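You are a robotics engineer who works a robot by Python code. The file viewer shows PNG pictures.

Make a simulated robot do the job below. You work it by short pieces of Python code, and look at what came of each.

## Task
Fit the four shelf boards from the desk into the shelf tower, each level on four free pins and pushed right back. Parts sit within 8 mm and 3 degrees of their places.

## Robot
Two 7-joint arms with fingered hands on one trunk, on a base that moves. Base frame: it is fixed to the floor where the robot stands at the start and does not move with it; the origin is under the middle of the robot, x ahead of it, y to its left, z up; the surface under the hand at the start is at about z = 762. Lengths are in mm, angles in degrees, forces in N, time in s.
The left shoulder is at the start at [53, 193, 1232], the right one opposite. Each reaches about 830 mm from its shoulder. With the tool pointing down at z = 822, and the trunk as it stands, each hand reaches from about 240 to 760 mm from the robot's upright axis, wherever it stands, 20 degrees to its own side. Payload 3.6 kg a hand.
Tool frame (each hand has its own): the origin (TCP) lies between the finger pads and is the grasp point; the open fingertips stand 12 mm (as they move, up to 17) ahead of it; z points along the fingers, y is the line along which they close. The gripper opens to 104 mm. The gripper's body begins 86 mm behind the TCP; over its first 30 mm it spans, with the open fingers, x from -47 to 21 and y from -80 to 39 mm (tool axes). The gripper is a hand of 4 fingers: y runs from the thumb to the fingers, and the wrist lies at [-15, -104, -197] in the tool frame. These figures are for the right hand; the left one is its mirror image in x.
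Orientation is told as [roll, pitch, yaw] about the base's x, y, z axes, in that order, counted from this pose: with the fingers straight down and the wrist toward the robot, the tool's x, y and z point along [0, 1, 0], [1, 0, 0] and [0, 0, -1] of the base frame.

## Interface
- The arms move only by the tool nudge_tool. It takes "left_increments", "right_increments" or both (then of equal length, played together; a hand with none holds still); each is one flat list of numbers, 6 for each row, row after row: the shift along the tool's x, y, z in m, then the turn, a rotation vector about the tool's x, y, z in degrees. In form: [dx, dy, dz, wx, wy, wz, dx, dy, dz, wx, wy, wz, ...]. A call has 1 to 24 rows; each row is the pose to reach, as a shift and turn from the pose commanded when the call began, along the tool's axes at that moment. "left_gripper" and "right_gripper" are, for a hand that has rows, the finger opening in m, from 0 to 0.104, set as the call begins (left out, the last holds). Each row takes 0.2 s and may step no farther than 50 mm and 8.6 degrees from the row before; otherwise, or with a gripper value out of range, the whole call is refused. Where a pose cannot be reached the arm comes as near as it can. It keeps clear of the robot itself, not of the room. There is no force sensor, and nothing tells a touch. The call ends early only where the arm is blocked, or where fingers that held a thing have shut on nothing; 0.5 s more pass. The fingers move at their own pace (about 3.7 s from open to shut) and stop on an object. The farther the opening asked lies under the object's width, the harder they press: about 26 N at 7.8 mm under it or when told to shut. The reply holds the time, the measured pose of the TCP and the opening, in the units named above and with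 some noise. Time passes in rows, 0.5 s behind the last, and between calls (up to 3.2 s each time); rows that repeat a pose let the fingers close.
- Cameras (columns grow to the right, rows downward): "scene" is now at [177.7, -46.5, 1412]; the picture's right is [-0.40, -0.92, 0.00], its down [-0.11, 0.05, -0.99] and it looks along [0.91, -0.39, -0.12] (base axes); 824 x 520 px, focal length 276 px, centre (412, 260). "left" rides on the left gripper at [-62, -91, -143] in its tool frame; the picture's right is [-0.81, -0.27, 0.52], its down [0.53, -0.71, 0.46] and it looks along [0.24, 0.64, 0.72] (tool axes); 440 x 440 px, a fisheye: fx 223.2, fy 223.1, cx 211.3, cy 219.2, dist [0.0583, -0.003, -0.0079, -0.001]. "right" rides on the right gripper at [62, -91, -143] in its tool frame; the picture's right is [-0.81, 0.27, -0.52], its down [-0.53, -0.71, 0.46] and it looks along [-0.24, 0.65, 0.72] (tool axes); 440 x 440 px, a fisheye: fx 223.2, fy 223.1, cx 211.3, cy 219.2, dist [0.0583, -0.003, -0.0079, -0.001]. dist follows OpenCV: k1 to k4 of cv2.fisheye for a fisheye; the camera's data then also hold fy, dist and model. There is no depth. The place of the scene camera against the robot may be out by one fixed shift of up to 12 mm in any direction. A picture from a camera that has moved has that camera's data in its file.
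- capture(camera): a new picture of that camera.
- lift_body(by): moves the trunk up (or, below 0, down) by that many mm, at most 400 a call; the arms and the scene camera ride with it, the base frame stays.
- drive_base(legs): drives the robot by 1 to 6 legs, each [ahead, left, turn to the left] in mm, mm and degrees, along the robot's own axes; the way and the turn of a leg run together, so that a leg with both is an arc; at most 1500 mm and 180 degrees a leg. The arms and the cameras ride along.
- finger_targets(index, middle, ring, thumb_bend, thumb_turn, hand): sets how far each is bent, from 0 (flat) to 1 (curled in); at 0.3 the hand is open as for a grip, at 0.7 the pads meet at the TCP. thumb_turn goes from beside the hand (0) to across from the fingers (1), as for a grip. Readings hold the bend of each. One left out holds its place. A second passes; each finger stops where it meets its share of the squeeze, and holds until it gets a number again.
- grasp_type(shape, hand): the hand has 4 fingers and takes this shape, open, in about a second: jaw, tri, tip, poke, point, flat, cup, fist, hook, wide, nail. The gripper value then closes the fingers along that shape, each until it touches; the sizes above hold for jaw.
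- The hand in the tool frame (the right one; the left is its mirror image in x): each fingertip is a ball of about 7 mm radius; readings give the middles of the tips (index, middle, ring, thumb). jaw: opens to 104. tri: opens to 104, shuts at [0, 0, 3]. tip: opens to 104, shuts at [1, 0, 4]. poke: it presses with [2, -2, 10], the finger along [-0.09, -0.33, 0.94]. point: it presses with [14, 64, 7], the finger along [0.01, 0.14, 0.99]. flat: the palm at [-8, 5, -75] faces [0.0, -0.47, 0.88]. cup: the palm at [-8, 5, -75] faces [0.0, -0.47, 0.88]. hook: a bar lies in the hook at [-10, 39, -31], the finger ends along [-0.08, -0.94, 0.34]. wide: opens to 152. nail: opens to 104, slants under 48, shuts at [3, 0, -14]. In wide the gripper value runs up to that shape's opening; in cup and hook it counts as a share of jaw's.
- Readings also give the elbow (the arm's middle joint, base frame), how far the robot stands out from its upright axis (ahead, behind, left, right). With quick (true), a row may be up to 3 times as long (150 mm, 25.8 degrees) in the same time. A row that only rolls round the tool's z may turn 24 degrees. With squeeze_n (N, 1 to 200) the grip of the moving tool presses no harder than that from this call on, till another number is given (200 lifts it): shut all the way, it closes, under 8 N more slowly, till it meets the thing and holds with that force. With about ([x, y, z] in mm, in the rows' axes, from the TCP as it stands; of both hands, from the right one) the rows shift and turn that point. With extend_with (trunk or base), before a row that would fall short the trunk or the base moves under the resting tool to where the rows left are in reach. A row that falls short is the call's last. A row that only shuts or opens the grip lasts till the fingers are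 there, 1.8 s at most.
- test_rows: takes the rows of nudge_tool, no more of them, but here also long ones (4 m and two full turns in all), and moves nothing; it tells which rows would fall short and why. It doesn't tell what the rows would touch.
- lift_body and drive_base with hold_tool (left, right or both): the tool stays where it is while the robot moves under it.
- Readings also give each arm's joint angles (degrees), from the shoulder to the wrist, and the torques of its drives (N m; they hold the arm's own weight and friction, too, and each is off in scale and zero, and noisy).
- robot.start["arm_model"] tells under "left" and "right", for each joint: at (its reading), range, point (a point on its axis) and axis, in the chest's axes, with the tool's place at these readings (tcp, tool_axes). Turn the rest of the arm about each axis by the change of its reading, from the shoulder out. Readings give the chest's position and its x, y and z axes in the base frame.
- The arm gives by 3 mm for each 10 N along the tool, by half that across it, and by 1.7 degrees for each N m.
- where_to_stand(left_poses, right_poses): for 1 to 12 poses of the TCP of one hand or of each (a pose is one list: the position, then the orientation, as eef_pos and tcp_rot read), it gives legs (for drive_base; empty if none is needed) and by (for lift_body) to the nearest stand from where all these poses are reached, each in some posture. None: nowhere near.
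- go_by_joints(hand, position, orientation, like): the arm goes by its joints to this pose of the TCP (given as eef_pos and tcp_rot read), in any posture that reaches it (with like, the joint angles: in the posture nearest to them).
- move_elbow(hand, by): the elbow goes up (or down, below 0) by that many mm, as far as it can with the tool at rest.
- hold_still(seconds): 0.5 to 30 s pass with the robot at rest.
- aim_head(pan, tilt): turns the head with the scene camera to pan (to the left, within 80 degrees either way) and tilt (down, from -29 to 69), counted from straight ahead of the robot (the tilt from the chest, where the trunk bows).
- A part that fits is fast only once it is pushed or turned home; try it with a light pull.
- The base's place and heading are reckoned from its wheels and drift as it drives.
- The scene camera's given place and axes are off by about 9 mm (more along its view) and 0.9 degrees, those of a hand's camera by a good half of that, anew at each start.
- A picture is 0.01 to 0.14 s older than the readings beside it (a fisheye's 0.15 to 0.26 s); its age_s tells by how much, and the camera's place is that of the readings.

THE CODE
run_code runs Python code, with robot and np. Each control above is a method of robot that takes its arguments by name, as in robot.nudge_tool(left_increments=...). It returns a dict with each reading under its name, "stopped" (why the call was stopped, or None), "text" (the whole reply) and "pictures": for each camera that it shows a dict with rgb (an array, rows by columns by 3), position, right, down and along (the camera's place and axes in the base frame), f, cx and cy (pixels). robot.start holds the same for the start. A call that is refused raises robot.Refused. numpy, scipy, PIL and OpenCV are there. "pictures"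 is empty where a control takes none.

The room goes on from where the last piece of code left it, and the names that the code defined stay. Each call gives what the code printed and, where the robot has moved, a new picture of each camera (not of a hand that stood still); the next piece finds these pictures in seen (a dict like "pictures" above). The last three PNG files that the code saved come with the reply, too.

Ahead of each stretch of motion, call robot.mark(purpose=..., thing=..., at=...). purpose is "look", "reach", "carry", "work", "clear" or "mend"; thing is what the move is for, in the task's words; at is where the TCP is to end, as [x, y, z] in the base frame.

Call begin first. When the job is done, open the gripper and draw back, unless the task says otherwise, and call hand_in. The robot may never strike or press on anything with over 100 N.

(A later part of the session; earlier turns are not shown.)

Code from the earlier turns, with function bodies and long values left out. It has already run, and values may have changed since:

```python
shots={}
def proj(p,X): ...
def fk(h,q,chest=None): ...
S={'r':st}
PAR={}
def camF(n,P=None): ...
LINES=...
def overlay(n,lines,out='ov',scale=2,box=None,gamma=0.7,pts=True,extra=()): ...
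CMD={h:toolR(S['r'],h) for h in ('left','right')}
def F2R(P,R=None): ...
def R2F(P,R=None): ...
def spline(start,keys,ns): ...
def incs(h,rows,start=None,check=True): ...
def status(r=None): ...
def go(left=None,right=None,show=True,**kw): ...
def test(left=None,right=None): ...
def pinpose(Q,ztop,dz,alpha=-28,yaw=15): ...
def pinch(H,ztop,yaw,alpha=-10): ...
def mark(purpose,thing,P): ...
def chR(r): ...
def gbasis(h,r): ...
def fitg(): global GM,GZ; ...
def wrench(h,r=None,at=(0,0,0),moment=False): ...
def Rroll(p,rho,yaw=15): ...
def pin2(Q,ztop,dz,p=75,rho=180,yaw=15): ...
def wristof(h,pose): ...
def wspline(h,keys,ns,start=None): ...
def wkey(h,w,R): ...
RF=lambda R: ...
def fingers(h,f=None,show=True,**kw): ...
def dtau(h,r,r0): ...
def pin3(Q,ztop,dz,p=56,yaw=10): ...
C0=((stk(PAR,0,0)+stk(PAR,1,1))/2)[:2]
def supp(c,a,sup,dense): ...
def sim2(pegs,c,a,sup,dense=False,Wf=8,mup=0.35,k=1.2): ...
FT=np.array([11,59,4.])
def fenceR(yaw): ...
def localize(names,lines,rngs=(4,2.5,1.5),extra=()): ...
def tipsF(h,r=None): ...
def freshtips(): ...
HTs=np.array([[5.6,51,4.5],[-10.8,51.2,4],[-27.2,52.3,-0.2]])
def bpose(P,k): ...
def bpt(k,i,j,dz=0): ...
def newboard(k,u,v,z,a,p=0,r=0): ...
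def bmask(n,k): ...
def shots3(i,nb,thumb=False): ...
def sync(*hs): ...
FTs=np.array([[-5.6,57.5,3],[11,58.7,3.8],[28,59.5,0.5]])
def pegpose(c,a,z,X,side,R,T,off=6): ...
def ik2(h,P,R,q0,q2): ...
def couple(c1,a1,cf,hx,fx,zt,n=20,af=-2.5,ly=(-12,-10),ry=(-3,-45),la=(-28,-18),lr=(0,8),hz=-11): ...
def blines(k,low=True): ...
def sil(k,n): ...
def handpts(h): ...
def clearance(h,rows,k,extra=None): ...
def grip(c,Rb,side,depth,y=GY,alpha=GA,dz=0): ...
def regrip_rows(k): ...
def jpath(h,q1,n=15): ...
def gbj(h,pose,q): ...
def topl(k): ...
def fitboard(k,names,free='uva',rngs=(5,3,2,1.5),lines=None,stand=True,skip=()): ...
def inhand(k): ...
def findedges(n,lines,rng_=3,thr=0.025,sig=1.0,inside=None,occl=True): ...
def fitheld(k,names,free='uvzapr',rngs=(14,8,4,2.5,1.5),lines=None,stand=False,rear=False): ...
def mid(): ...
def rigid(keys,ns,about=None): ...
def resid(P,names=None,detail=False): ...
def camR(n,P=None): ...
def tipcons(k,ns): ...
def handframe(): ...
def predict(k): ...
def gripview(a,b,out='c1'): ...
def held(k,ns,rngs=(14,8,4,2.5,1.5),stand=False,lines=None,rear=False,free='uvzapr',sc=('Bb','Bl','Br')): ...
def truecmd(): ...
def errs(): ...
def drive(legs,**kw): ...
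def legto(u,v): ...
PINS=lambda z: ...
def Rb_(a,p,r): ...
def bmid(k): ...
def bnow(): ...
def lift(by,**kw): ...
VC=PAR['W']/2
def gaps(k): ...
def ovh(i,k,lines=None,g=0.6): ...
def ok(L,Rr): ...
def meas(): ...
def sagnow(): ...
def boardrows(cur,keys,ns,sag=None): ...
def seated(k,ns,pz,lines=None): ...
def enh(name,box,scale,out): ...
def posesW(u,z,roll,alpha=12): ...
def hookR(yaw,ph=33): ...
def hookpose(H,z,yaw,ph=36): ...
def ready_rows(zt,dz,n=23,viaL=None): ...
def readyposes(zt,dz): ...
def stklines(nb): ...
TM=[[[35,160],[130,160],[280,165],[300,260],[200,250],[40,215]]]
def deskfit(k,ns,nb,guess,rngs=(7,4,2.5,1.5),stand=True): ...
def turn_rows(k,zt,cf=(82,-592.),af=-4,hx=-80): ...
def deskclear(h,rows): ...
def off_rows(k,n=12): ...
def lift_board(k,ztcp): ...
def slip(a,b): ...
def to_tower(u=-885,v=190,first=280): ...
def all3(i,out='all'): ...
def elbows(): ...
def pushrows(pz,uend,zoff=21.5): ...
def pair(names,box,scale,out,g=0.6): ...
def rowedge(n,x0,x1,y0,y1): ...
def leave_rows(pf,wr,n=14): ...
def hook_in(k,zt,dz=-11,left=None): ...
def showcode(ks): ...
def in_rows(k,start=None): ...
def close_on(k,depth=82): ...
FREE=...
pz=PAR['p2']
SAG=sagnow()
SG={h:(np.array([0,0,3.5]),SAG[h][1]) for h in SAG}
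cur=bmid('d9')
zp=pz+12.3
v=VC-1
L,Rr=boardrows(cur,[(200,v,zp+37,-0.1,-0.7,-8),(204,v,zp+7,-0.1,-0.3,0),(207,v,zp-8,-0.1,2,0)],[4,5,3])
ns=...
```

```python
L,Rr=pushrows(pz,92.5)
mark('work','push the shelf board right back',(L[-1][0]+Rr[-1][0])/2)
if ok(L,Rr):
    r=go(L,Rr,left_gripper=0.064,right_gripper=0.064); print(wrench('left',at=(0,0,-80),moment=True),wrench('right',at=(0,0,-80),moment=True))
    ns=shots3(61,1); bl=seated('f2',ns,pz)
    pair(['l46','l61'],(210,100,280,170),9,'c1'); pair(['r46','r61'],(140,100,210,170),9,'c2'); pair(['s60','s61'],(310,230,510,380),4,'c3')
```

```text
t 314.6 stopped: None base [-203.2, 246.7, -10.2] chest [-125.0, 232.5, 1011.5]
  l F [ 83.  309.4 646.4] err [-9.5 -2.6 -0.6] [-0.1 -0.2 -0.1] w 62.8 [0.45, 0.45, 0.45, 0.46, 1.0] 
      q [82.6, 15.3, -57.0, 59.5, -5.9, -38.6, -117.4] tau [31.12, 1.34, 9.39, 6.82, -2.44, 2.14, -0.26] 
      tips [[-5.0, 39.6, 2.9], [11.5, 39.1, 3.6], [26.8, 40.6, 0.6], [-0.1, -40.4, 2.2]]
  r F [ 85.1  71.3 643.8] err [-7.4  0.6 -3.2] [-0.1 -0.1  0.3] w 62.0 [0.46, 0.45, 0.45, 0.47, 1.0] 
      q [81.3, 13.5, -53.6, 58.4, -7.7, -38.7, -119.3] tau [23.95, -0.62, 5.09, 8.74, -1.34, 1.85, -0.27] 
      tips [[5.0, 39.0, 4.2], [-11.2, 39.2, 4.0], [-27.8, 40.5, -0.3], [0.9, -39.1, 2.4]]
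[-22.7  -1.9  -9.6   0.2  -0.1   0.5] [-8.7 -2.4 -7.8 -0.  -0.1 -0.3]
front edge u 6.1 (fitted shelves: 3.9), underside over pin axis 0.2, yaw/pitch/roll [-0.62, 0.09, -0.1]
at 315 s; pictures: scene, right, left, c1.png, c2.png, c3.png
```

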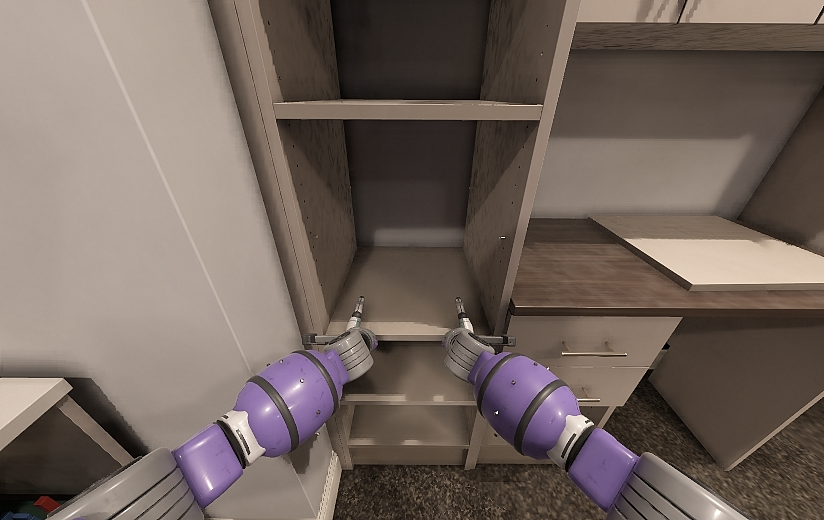

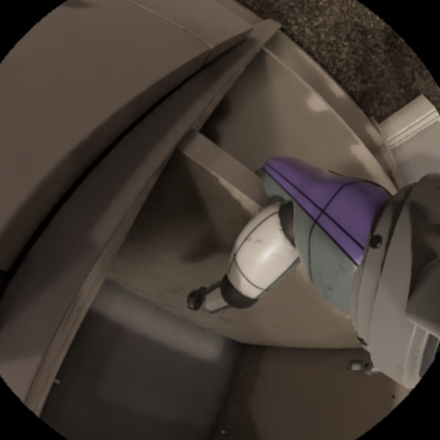

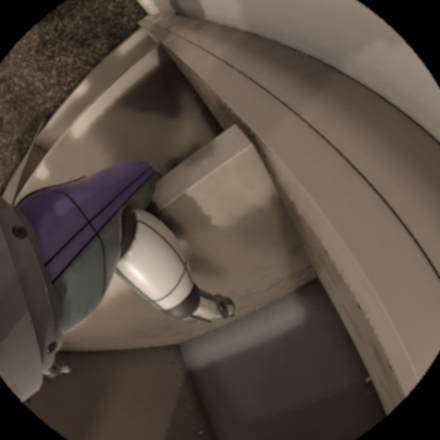

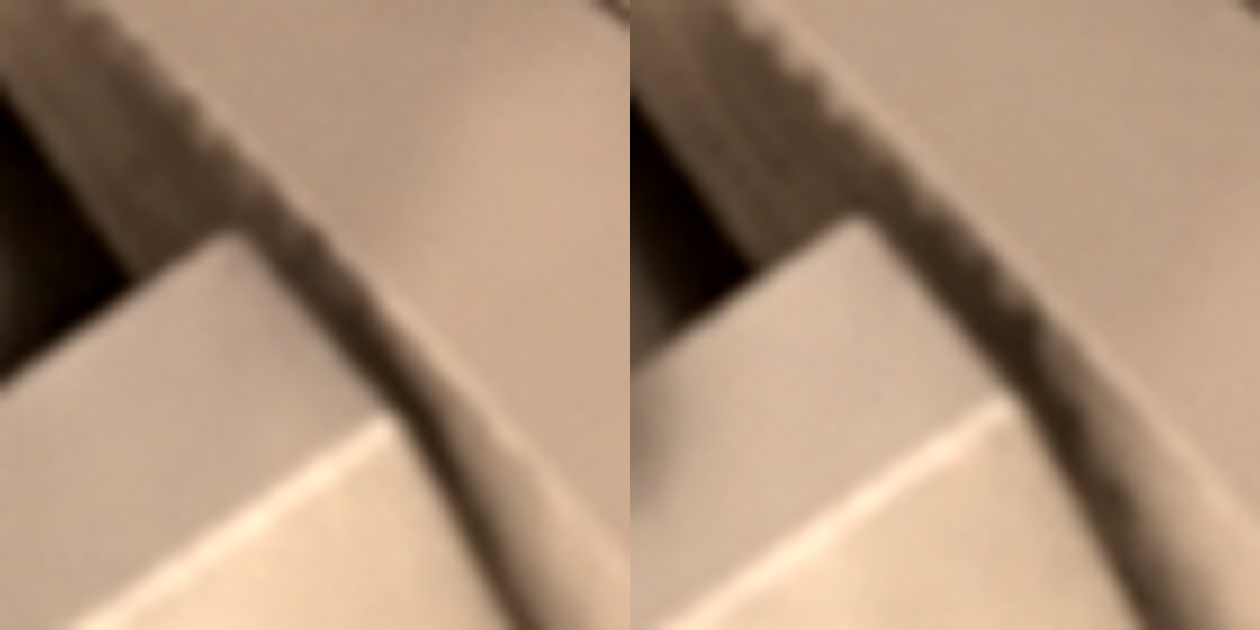

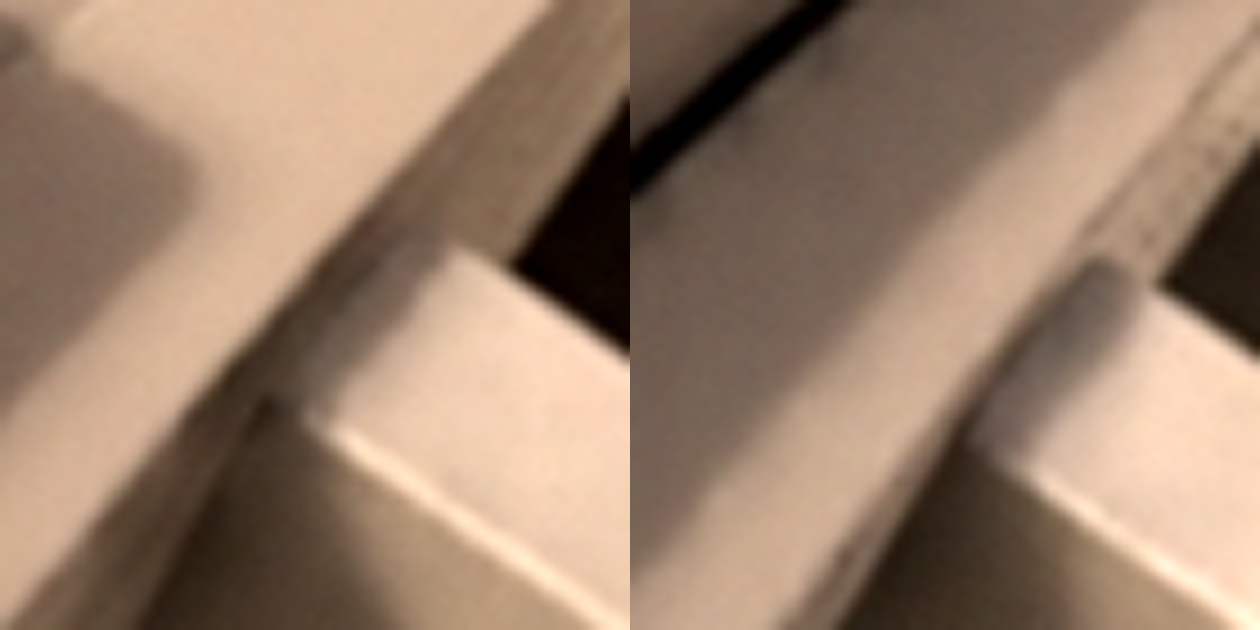

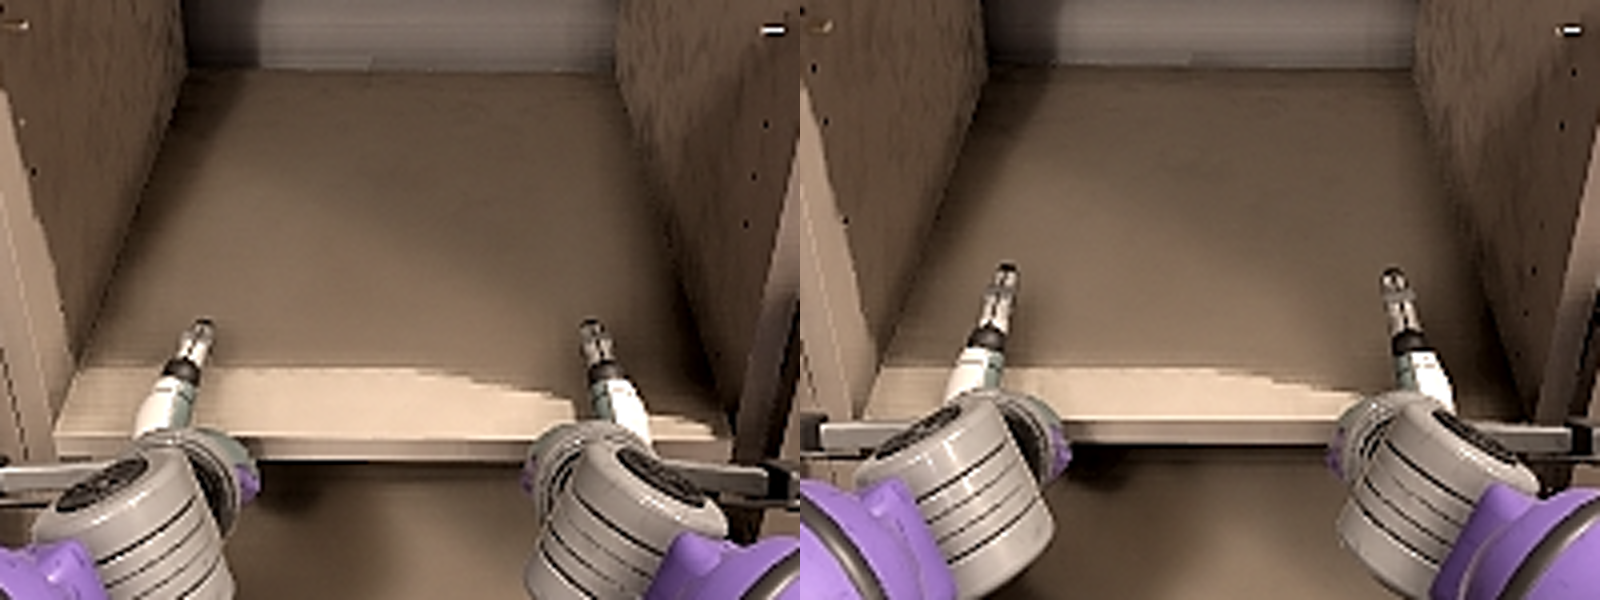

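```python
zt=PAR['zd']+PAR['tb']; DZ=170
def ready2(zt,dz):
    R=hookR(1.4,36); ph=(np.array([590,-147,zt+55-dz])-R@HTs[1],R)
    pf=(np.array([390,125,zt+28-dz])-fenceR(-12)@FT,fenceR(-12)); return pf,ph
pf,ph=ready2(zt,DZ)
a=(CMD['left'][0]+[-150,0,-5],CMD['left'][1]); b=(CMD['right'][0]+[-150,0,-5],CMD['right'][1])
L=wspline('left',[a,pf],[5,10]); Rr=wspline('right',[b,wkey('right',[370,-190,965-DZ],Rroll(30,30,0))],[5,10])
print([R2F(p).round().tolist() for p,_ in L]); print([R2F(p).round().tolist() for p,_ in Rr]); print(deskclear('right',Rr))
good=ok(L,Rr)
if good:
    mark('clear','third shelf board',Rr[-1][0])
    r=go(L,Rr,left_gripper=0.104,right_gripper=0.09); FREE+=[('left',r),('right',r)]; elbows(); print(S['r']['stands out'])
    ns=shots3(62,1); bl=seated('f2',ns[:1],pz)
```

```text
[[57.0, 312.0, 645.0], [23.0, 312.0, 643.0], [-8.0, 312.0, 642.0], [-36.0, 311.0, 642.0], [-58.0, 311.0, 642.0], [-82.0, 308.0, 632.0], [-107.0, 306.0, 626.0], [-132.0, 305.0, 623.0], [-156.0, 305.0, 624.0], [-180.0, 305.0, 629.0], [-202.0, 307.0, 636.0], [-224.0, 309.0, 647.0], [-243.0, 312.0, 660.0], [-261.0, 315.0, 675.0], [-276.0, 319.0, 692.0]]
[[54.0, 71.0, 645.0], [17.0, 71.0, 643.0], [-16.0, 70.0, 642.0], [-42.0, 70.0, 642.0], [-58.0, 70.0, 642.0], [-68.0, 67.0, 642.0], [-77.0, 62.0, 644.0], [-86.0, 56.0, 648.0], [-93.0, 47.0, 653.0], [-100.0, 37.0, 659.0], [-106.0, 25.0, 666.0], [-110.0, 13.0, 674.0], [-114.0, -1.0, 684.0], [-116.0, -16.0, 694.0], [-118.0, -31.0, 705.0]]
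[52, 86, 87, 89, 93, 92, 91, 88, 85, 82, 81, 81, 82, 83, 84]
left hand would fall short: row 15 (row 15: joint 4 at its end (1 is at the shoulder); short by 13.0 mm and 2.0 degrees; the last pose is in reach with the trunk moved by 50.0 mm; with extend_with the robot looks for a place from which the rows are in reach)
left fingertips at the last pose, as now bent (base frame): [[218.0, 312.0, 655.0], [212.0, 297.0, 656.0], [202.0, 284.0, 657.0], [250.0, 294.0, 726.0]]
right fingertips at the last pose, as now bent (base frame): [[332.0, -63.0, 668.0], [33
at 315 s; pictures: scene
```

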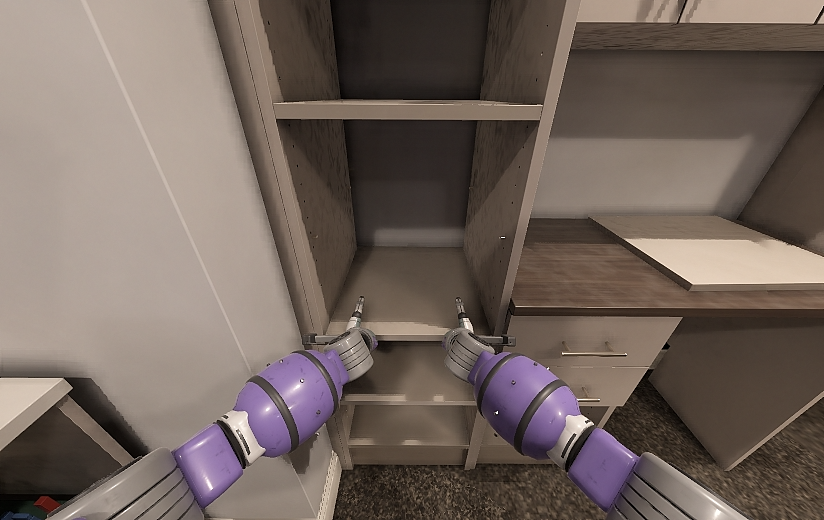

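```python
pf=(np.array([425,120,zt+28-DZ])-fenceR(-12)@FT,fenceR(-12))
L=wspline('left',[a,pf],[5,10])
q_=np.array(S['r']['left_joint angles']); 
for q3 in (-50,-65):
    qq,e=ik2('left',*pf,[50,48,-59,135,23,-90,-120],q3); print(qq,e,R2F(fk('left',qq,chR(S['r']))[2][3]))
if ok(L,Rr):
    mark('clear','third shelf board',Rr[-1][0])
    r=go(L,Rr,left_gripper=0.104,right_gripper=0.09); FREE+=[('left',r),('right',r)]; elbows(); print(S['r']['stands out'])
    ns=shots3(62,1); bl=seated('f2',ns[:1],pz)
```

```text
[  63.4   43.5  -50.   138.9   30.   -97.5 -125.8] 0.0 [-476.2  578.3  789.5]
[  76.9   49.5  -65.   138.9   34.1  -91.2 -115.9] 0.0 [-447.6  599.7  834. ]
t 318.9 stopped: None base [-202.7, 246.6, -10.2] chest [-122.7, 232.7, 1012.8]
  l F [-240.1  316.   690.4] err [ 0.6  1.4 -1.9] [ 0.3  0.  -0.1] w 99.3 [0.3, 0.3, 0.3, 0.33, 0.97] 
      q [65.0, 44.8, -52.5, 139.0, 30.2, -96.4, -124.2] tau [8.14, 3.04, 4.43, 4.0, -0.39, 0.09, 0.12] 
      tips [[-6.4, 58.9, 3.0], [11.6, 59.1, 3.1], [27.4, 58.4, 0.4], [-0.3, -60.0, 2.4]]
  r F [-117.8  -30.9  707.8] err [-0.3  0.   3. ] [-0.4 -0.2  0.2] w 87.5 [0.36, 0.36, 0.36, 0.36, 0.98] 
      q [47.8, 42.3, -36.2, 122.6, -6.9, -61.1, -93.8] tau [7.92, 7.02, 3.99, 6.37, -0.57, 0.5, 0.0] 
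      tips [[6.3, 51.5, 4.3], [-10.7, 52.7, 4.3], [-28.4, 51.2, -0.2], [0.1, -53.3, 2.8]]
left_elbow [221.1 396.4 797.2] F [-472.2  583.8  797.2]
right_elbow [ 160.3 -388.2  765. ] F [-528.1 -201.2  765. ]
[602.0, 294.0, 471.0, 465.0]
front edge u 24.9 (fitted shelves: 3.9), underside over pin axis -15.5, yaw/pitch/roll [-0.28, -1.41, -0.43]
at 319 s; pictures: scene, right, left
```

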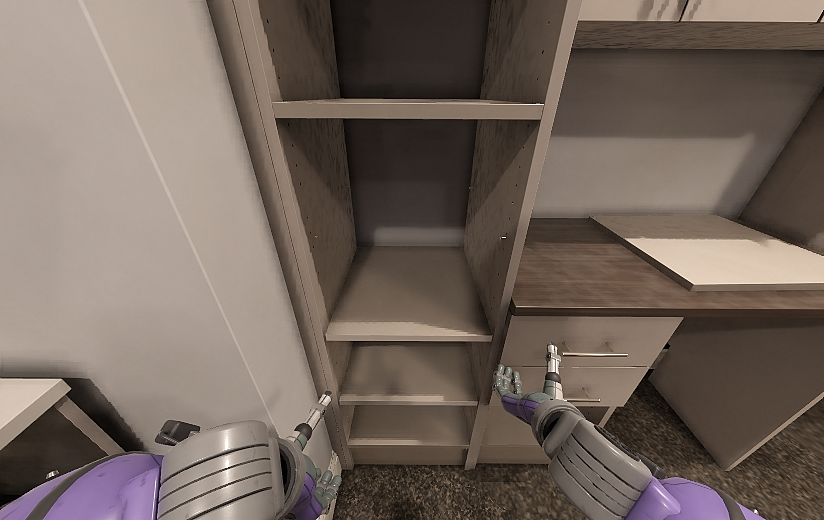

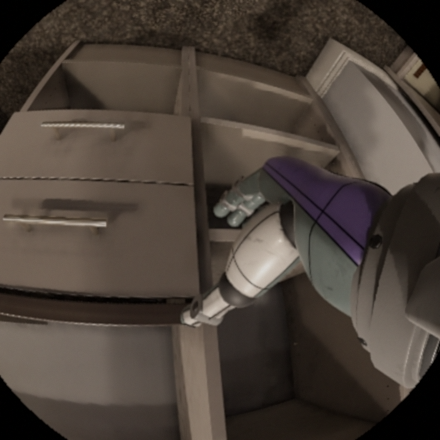

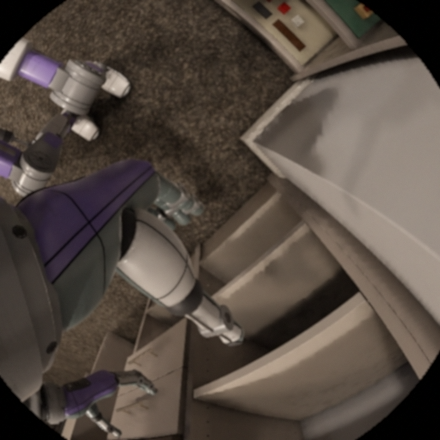

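```python
bl=seated('f2',ns[:2],pz)
enh('l62',(185,370,245,415),14,'c1'); enh('s62',(305,310,515,420),6,'c2')
print([proj(camF('l62'),[u,0,pz+12])[0] for u in (0,5,10)], PAR['uS11'],PAR['vS11'],PAR['aS11'])
```

```text
front edge u 6.4 (fitted shelves: 3.9), underside over pin axis 0.3, yaw/pitch/roll [0.38, -0.29, 0.18]
[array([191.2, 392.9]), array([193. , 393.5]), array([194.8, 394.1])] -690.1938363437497 186.62173644050694 0.31619007519580433
at 319 s; pictures: c1.png, c2.png
```

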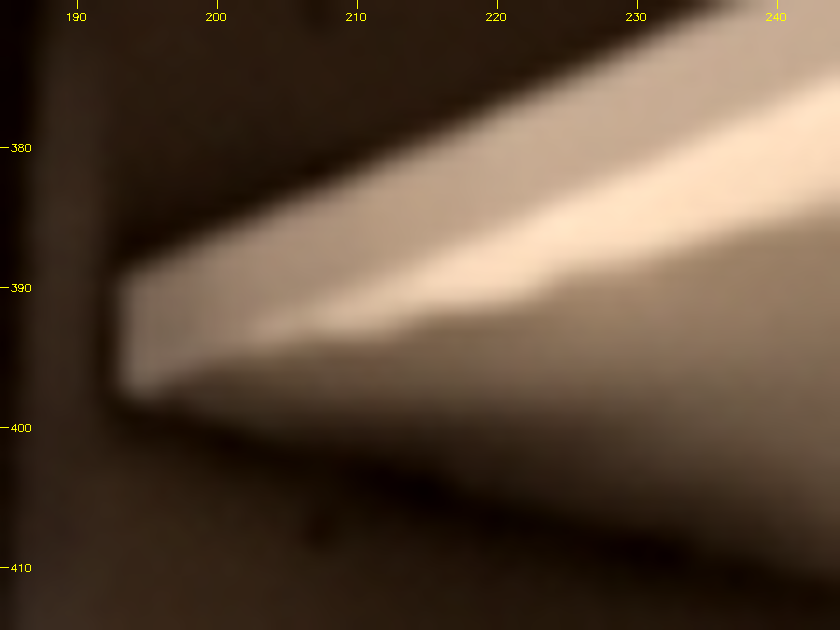

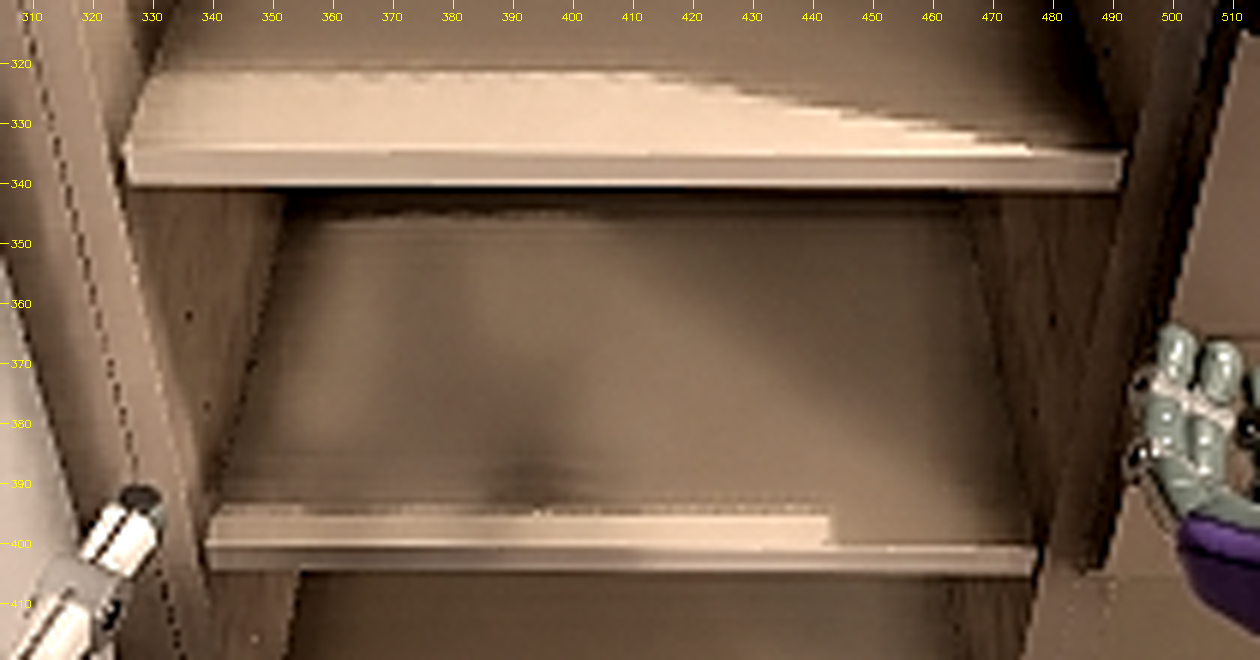

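```python
mark('reach','rear edge of the last shelf board',F2R([380,-700,zt-20]))
r=lift(DZ)
_,ph=ready2(zt,0)
q,e=ik2('right',*ph,[55,40,-70,105,0,-60,75],-60); jp=jpath('right',q)
print(q,e,[R2F(p).round().tolist() for p,_ in jp[::2]])
assert max(R2F(p)[0] for p,_ in jp)<-90 and not r['stopped']
r=gbj('right',ph,q); FREE.append(('right',r))
r=fingers('right',0.36,thumb_turn=0.2,thumb_bend=0.2); status()
TL,TR=tipsF('left'),tipsF('right'); print(TR,TL); d=legto(-365,-572); print(d)
assert TL[:3,2].min()>zt+18 and TR[:3,2].min()>zt+45
r=drive([[d[0],d[1],-0.5]]); print(tipsF('right'),tipsF('left'))
ns=shots3(63,1); shots['r63']['masks']=TM
deskfit('e0',ns,1,(*C0,90+PAR['sa']),rngs=(10,7,4,2.5,1.5)); elbows()
overlay('s63',{**LINES,**blines('e0')},'c1',extra=list(tipsF('right'))+list(tipsF('left'))); overlay('r63',{**LINES,**blines('e0')},'c2',gamma=0.5)
```

```text
trunk [-398.0, 138.0] chest [  49.6   -0.5 1174.2] pitch 28.4 out [602.0, 260.0, 478.0, 474.0]
[ 63.9  47.3 -60.  116.5   6.3 -62.2  71.5] 0.0 [[-118.0, -31.0, 874.0], [-123.0, -30.0, 862.0], [-129.0, -25.0, 850.0], [-136.0, -14.0, 838.0], [-143.0, 1.0, 828.0], [-148.0, 18.0, 823.0], [-150.0, 36.0, 822.0], [-150.0, 53.0, 825.0]]
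right None [0.36, 0.36, 0.36, 0.26, 0.71] [[5.6, 50.8, 4.1], [-10.7, 52.7, 4.3], [-28.4, 51.2, -0.2], [45.2, -68.0, -9.3]] 111.5
t 326.2 stopped: None base [-202.7, 246.6, -10.2] chest [-153.9, 237.3, 1174.2]
  l F [-238.9  315.8  862.7] err [1.  0.3 0.7] [ 0.2 -0.1  0. ] w 99.3 [0.3, 0.3, 0.3, 0.33, 0.97] 
      q [69.5, 47.7, -62.9, 133.9, 36.8, -90.4, -119.4] tau [9.89, 3.05, 5.43, 3.73, -0.36, 0.07, 0.11] 
      tips [[-6.4, 58.9, 3.0], [11.6, 59.1, 3.1], [27.4, 58.4, 0.4], [-0.3, -60.0, 2.4]]
  r F [-150.6   54.   827. ] err [-0.8  0.7  1.7] [-0.2  0.1  0.2] w 111.5 [0.36, 0.36, 0.36, 0.26, 0.71] 
      q [60.8, 46.0, -55.9, 116.5, 6.5, -62.6, 68.1] tau [10.56, 6.5, 4.9, 5.32, -0.57, 0.5, 0.1] 
      tips [[5.6, 50.8, 4.1], [-10.7, 52.7, 4.3], [-28.4, 51.2, -0.2], [45.2, -68.0, -9.3]]
[[-101.    60.1  838.4]
 [ -98.6   43.9  837.1]
 [-100.8   25.8  839.2]
 [-219.9   97.8  820.7]] [[-262.   327.3  809.3]
 [-265.7  309.7  809. ]
 [-270.9  294.6  810.8]
 [-209.2  309.7  914.6]]
[ 321.  -760.4]
stand S12 [-356.2, -561.4, 1.4]
[[ 240.9 -679.5  836.5]
 [ 243.6 -695.6  835.3]
 [ 241.8 -713.7  837.3]
 [ 122.4 -596.2  876.2]] [[  72.1 -415.8  808.4]
 [  68.7 -433.5  808.1]
 [  63.8 -448.7  809.9]
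 [ 125.2 -432.6  913.7]]
{'uS12': -356.11, 'vS12': -557.33, 'aS12': 1.2, 'e0u': 223.41, 'e0v': -623.61, 'e0a': 91.73} nuis [ 0.3  0.9 -0.7  0.1 -0.  -0.  -0.   0.6 -1.1 -0.   0.   0. ]
tips in board R [[-55.0, -15.0, 56.0], [-71.0, -18.0, 55.0], [-89.0, -15.0, 57.0]] L [[215.0, 144.0, 28.0], [197.0, 148.0, 28.0], [182.0, 154.0, 30.0]]
left_elbow [ 232.8  406.9 1002.9] F [-131.9 -145.6 1002.9]
right_elbow [ 210.4 -399.4  976.2] F [-137.4 -952.3  976.2]
at 333 s; pictures: scene, right, left, c1.png, c2.png
```

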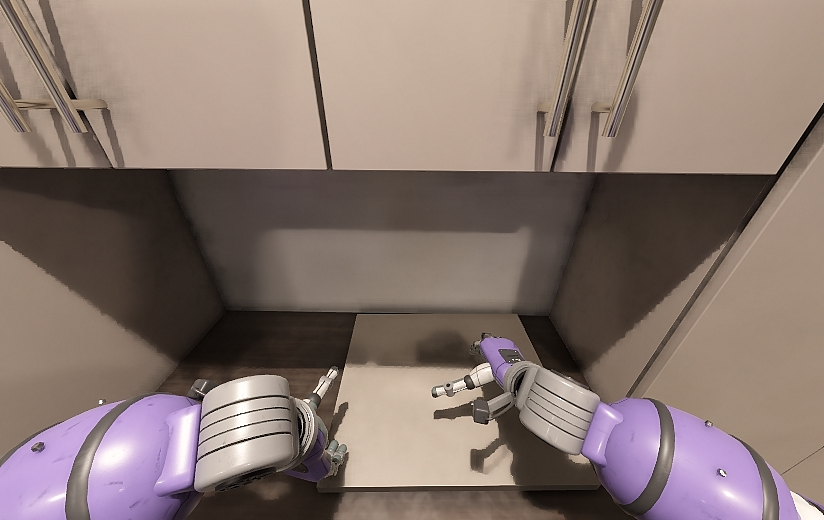

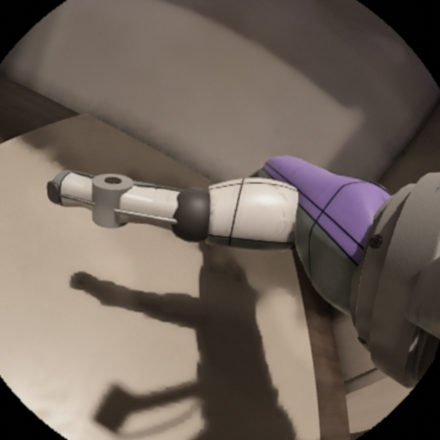

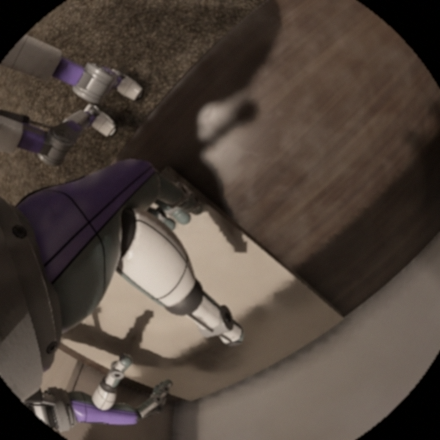

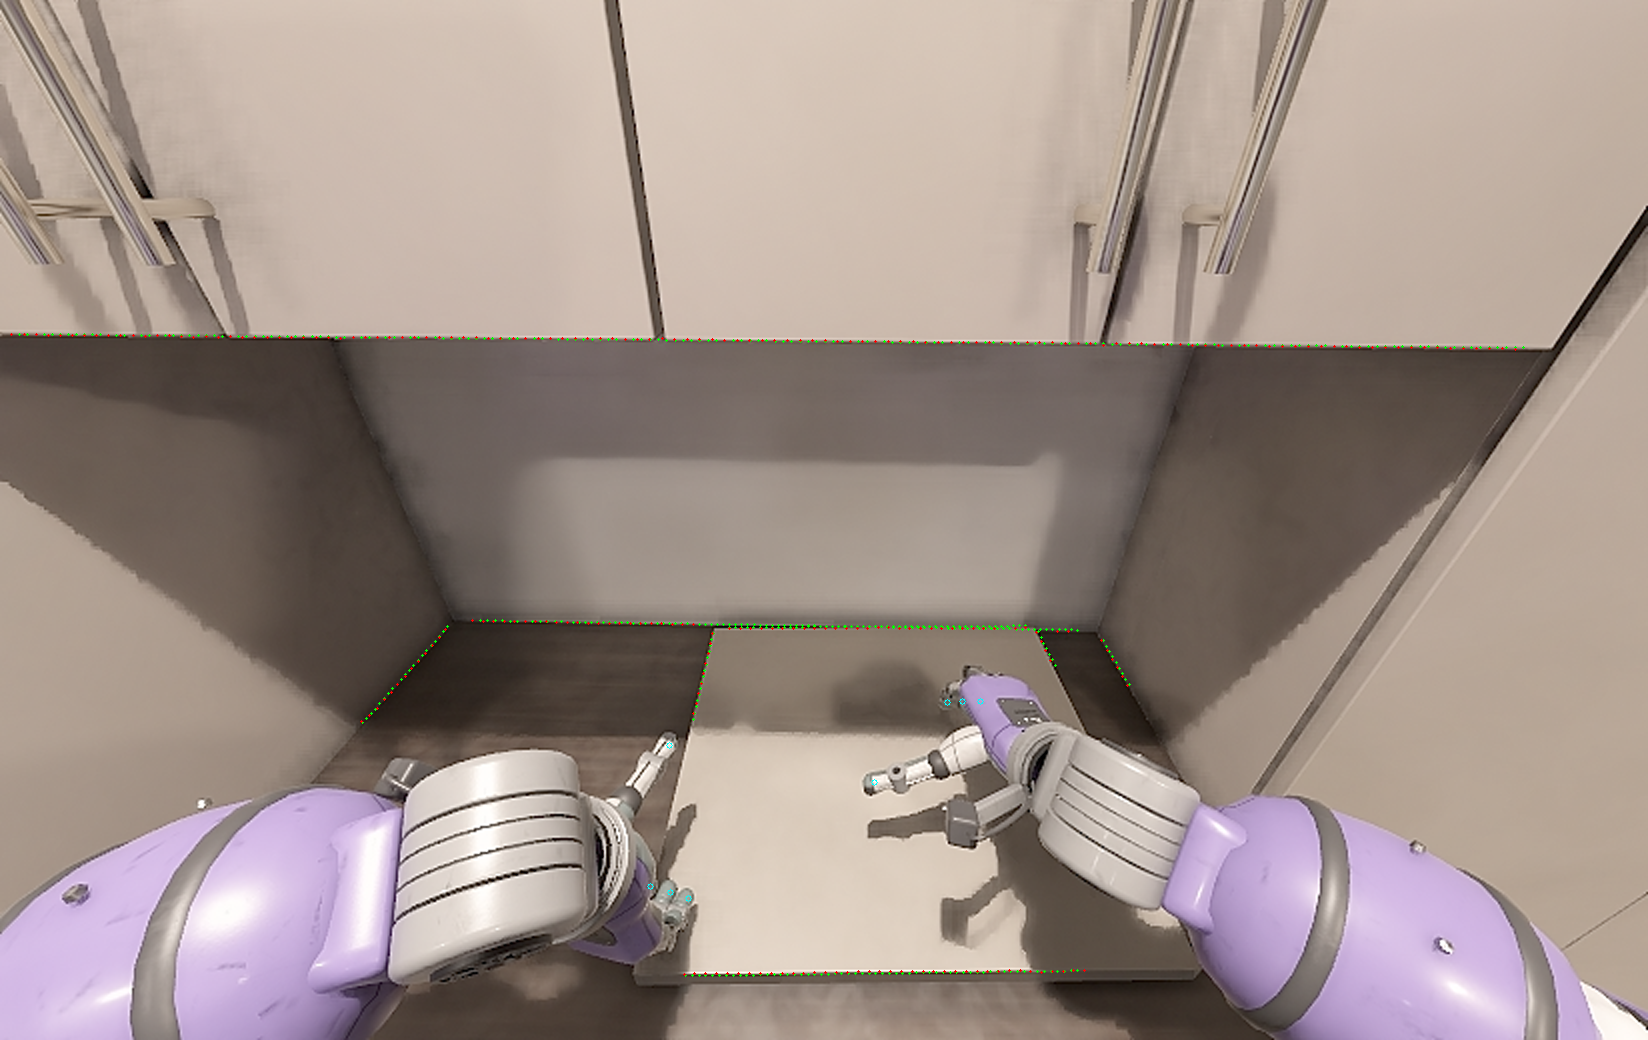

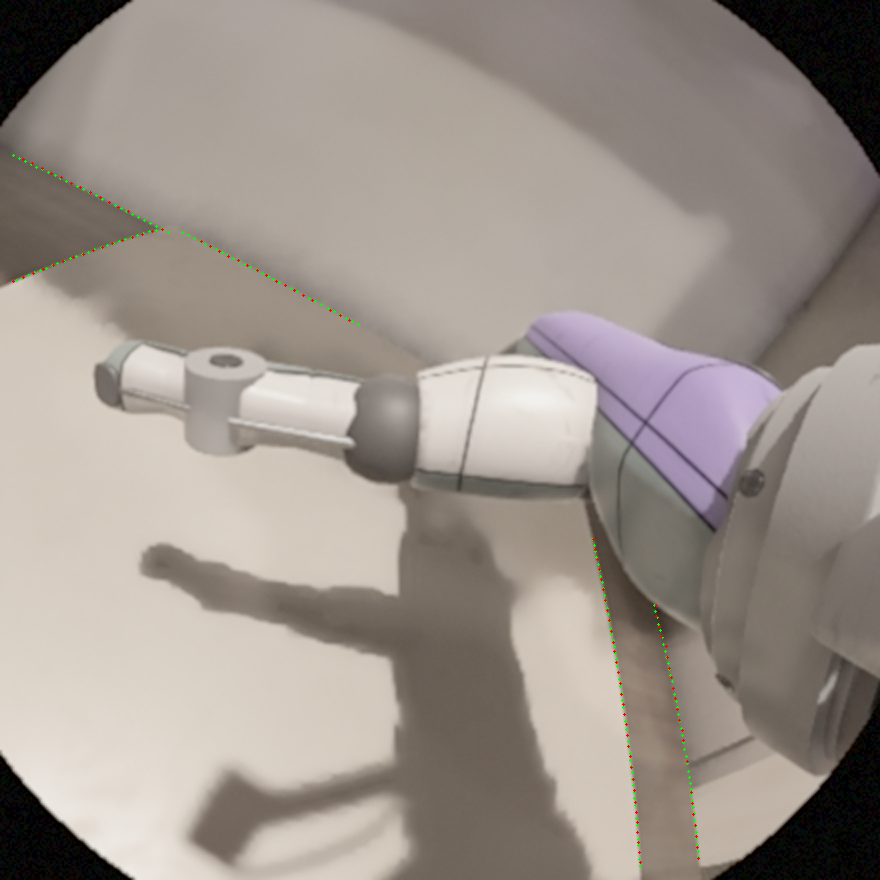

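```python
good=hook_in('e0',zt,dz=-10.5); T=tipsF('right')[:3]; print(good,T[:,2]-zt)
if good and T[:,2].mean()<zt-6.5:
    mark('work','pull the last shelf board out',CMD['right'][0]-[172,0,0])
    r=drive([[-172,0,0]]); print(tipsF('right'))
    ns=shots3(64,0); shots['r64']['masks']=TM
    deskfit('e1',ns,1,(62,-586,78),rngs=(12,9,6,4,2.5,1.5)); overlay('s64',{**LINES,**blines('e1')},'c1',extra=list(tipsF('right'))+list(tipsF('left')))
```

```text
hook at [ 428.3 -699.5]
t 335.6 stopped: None base [-10.9, -549.5, -9.1] chest [39.8, -559.1, 1175.2]
  l F [  95.8 -423.7  861.3] err [-0.2 -0.9 -0.7] [-0.   0.  -0.1] w 99.3 [0.3, 0.3, 0.3, 0.33, 0.97] 
      q [69.4, 47.7, -62.9, 133.9, 36.8, -90.3, -119.4] tau [9.93, 3.38, 5.46, 3.67, -0.36, 0.08, 0.11] 
      tips [[-6.4, 58.9, 3.0], [11.6, 59.1, 3.1], [27.4, 58.4, 0.4], [-0.3, -60.0, 2.4]]
  r F [ 376.  -688.8  759.4] err [-1.9  0.1 -0.4] [ 0.2 -0.5  0.3] w 135.3 [0.36, 0.36, 0.36, 0.2, 0.24] 
      q [78.2, 21.2, -58.3, 54.7, 17.0, -31.5, 51.0] tau [17.5, 3.23, 4.75, 3.52, -0.53, 0.8, 0.21] 
      tips [[5.9, 52.4, 3.7], [-10.5, 50.4, 2.7], [-28.4, 51.2, -0.2], [98.5, -49.4, -58.1]]
[[ 426.9 -682.6  772.3]
 [ 425.2 -699.   770.9]
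 [ 425.7 -717.1  771.9]] [-10.6   0.1   4.8  -0.1   0.    0. ]
True [-8.1 -9.5 -8.4]
stand S13 [-525.0, -562.0, 0.9]
[[ 262.6 -688.6  773.7]
 [ 256.5 -703.1  768.8]
 [ 256.1 -718.   770.7]
 [ 138.6 -600.1  810. ]]
{'uS13': -524.16, 'vS13': -563.16, 'aS13': 0.87, 'e1u': 66.02, 'e1v': -593.54, 'e1a': 80.4} nuis [ 1.2  0.8 -0.7  0.1 -0.1 -0.   2.5  0.9 -1.5 -0.  -0.  -0. ]
tips in board R [[-62.0, -211.0, -7.0], [-78.0, -207.0, -12.0], [-92.0, -209.0, -10.0]] L [[148.0, 191.0, 28.0], [130.0, 191.0, 28.0], [115.0, 193.0, 30.0]]
at 338 s; pictures: scene, right, left, c1.png
```

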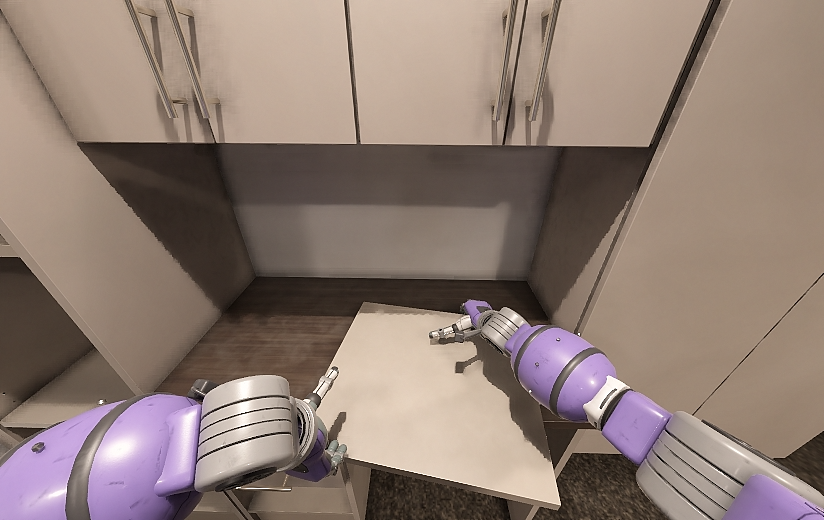

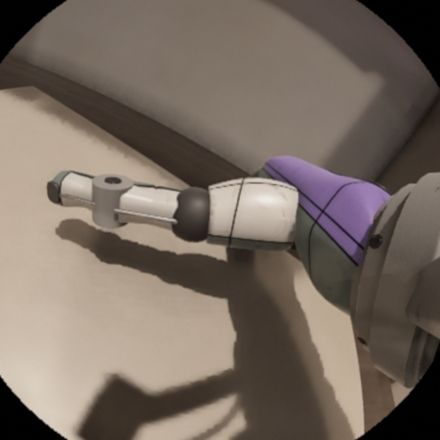

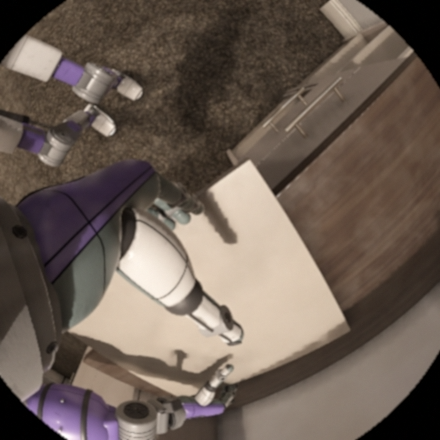

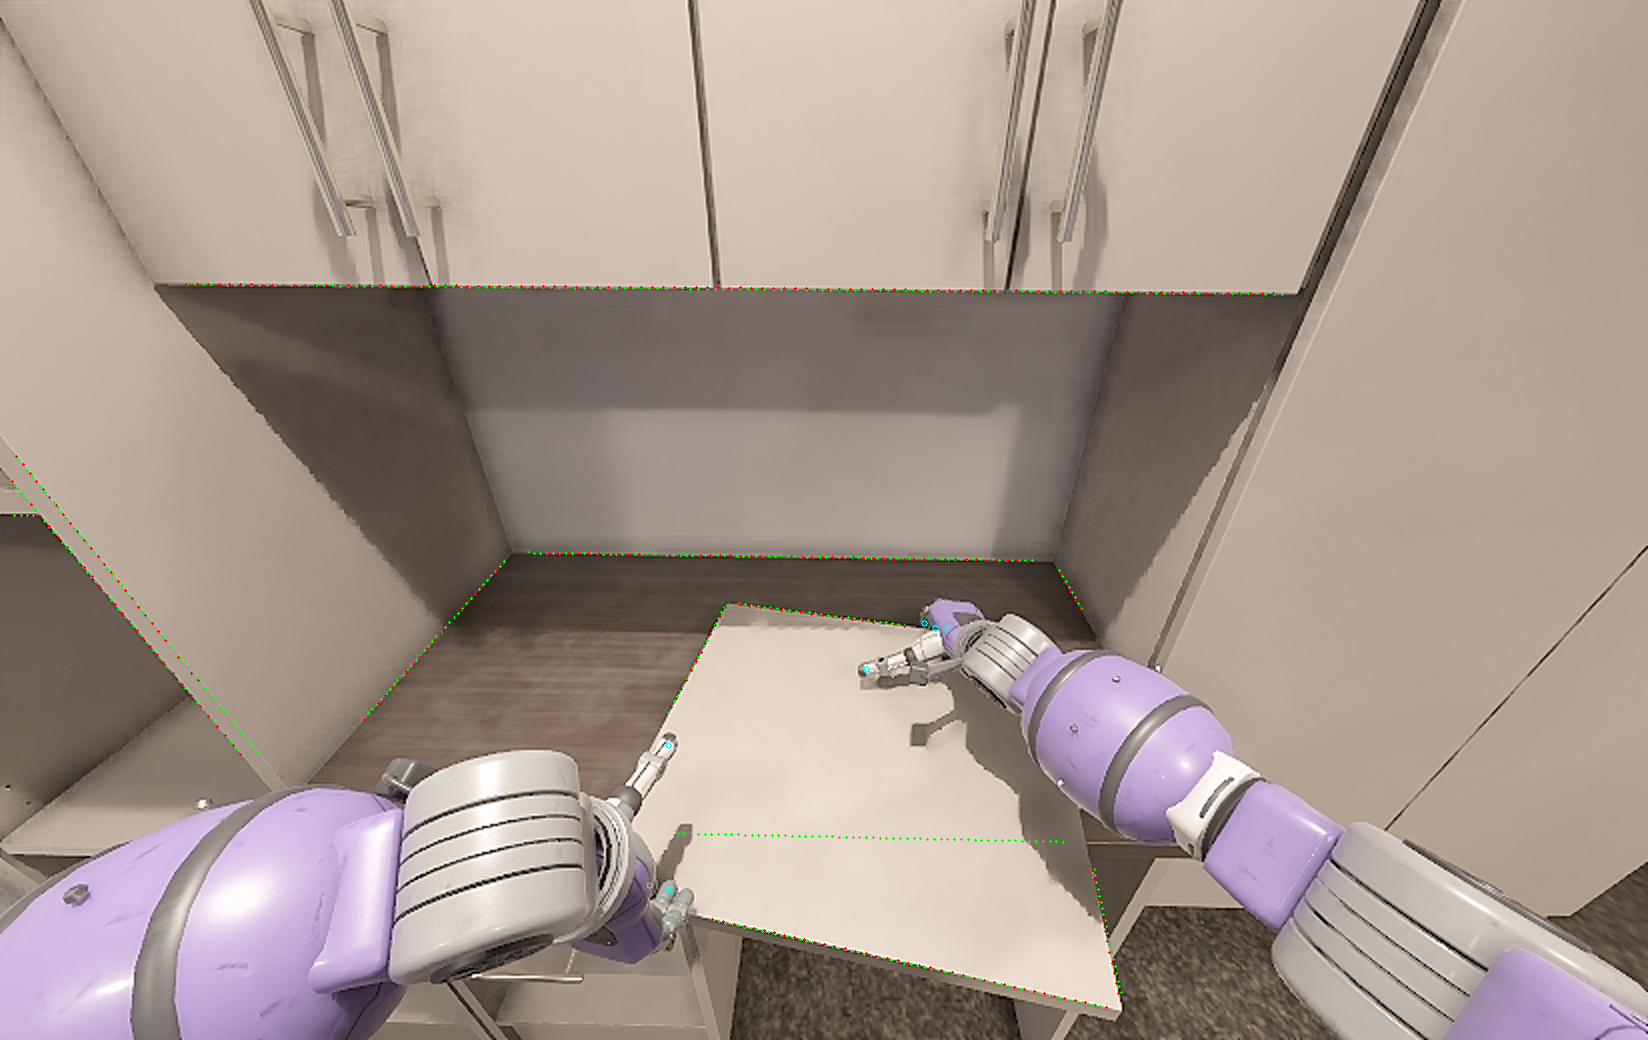

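```python
k='e1'
CL,CR=couple(np.array([PAR[k+'u'],PAR[k+'v']]),PAR[k+'a'],np.array([64,-585.]),-80,(145,138),zt,n=19,af=-6,ly=(-14,-10),ry=(-3,-45),hz=-10)
CL=[(p+[0,0,2],R) for p,R in CL]
L=spline(CMD['left'],[(CL[0][0]+[-10,0,20],CL[0][1]),(CL[0][0]+[-8,0,2],CL[0][1]),CL[0]],[2,1,1])+CL[1:]
Rr=spline(CMD['right'],[CR[0]],[4])+CR[1:]
print(clearance('left',L[:4],k),deskclear('left',L),deskclear('right',Rr),CR[0][0]-CMD['right'][0])
print([round(float(min((R2F(p+R@t)[2] for t in FTs))-PAR['zd']),1) for p,R in L])
if ok(L,Rr):
    mark('work','turn the last shelf board a quarter turn',Rr[-1][0])
    r=go(L,Rr)
    ns=shots3(65,0); shots['r65']['masks']=TM
    deskfit('e2',ns,1,(71,-589,1),stand=False,rngs=(9,6,4,2.5,1.5)); overlay('s65',blines('e2'),'c1')
```

```text
[19, 13, 6, -1] [86, 84, 72, 64, 57, 48, 39, 31, 27, 27, 13, 11, 11, 10, 10, 10, 9, 9, 9, 8, 8, 8, 8] [-8, -8, -8, -8, -8, -8, -8, -8, -8, -8, -8, -8, -8, -8, -8, -8, -8, -8, -2, -2, -2, -2, 1] [-3.8  1.7 -1.2]
[43.3, 33.7, 15.7, 13.7, 13.7, 13.7, 13.7, 13.7, 13.7, 13.7, 13.5, 13.3, 13.1, 12.9, 12.7, 12.6, 12.4, 12.2, 12.0, 11.9, 11.8, 11.7, 11.6]
t 342.7 stopped: None base [-178.1, -523.9, -9.4] chest [-127.3, -529.8, 1174.0]
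  l F [ 237.1 -378.6  832.9] err [-1.4  5.6  0.6] [0.8 0.2 0.2] w 103.1 [0.33, 0.3, 0.31, 0.3, 0.97] 
      q [89.8, 18.7, -63.8, 51.0, 39.1, -54.5, -159.2] tau [18.29, -3.39, 4.6, 5.96, 0.7, 1.09, 0.22] 
      tips [[-5.7, 53.9, 3.7], [11.6, 59.1, 3.1], [26.9, 57.3, 0.5], [-0.3, -60.0, 2.4]]
  r F [ -61.7 -746.4  760.8] err [ 2.4 -2.3  3.1] [ 0.  -0.5 -0.9] w 136.8 [0.34, 0.36, 0.36, 0.2, 0.24] 
      q [38.3, 27.0, -47.6, 114.2, -32.8, -99.9, 92.5] tau [5.79, -1.67, 0.38, 6.67, 0.55, 0.81, -0.17] 
      tips [[6.8, 55.7, 3.0], [-11.0, 52.6, 3.9], [-26.4, 51.8, 0.1], [98.5, -49.4, -58.1]]
{'e2u': 63.92, 'e2v': -585.98, 'e2a': -2.0} nuis [  2.2   1.4  -0.5   0.1  -0.1   0.1 -13.8   3.5   0.6   0.1  -0.1   0.1]
tips in board R [[-78.0, -198.0, -2.0], [-92.0, -209.0, -6.0], [-104.0, -219.0, -5.0]] L [[154.0, 229.0, 2.0], [150.0, 213.0, -6.0], [146.0, 198.0, -5.0]]
at 343 s; pictures: scene, right, left, c1.png
```

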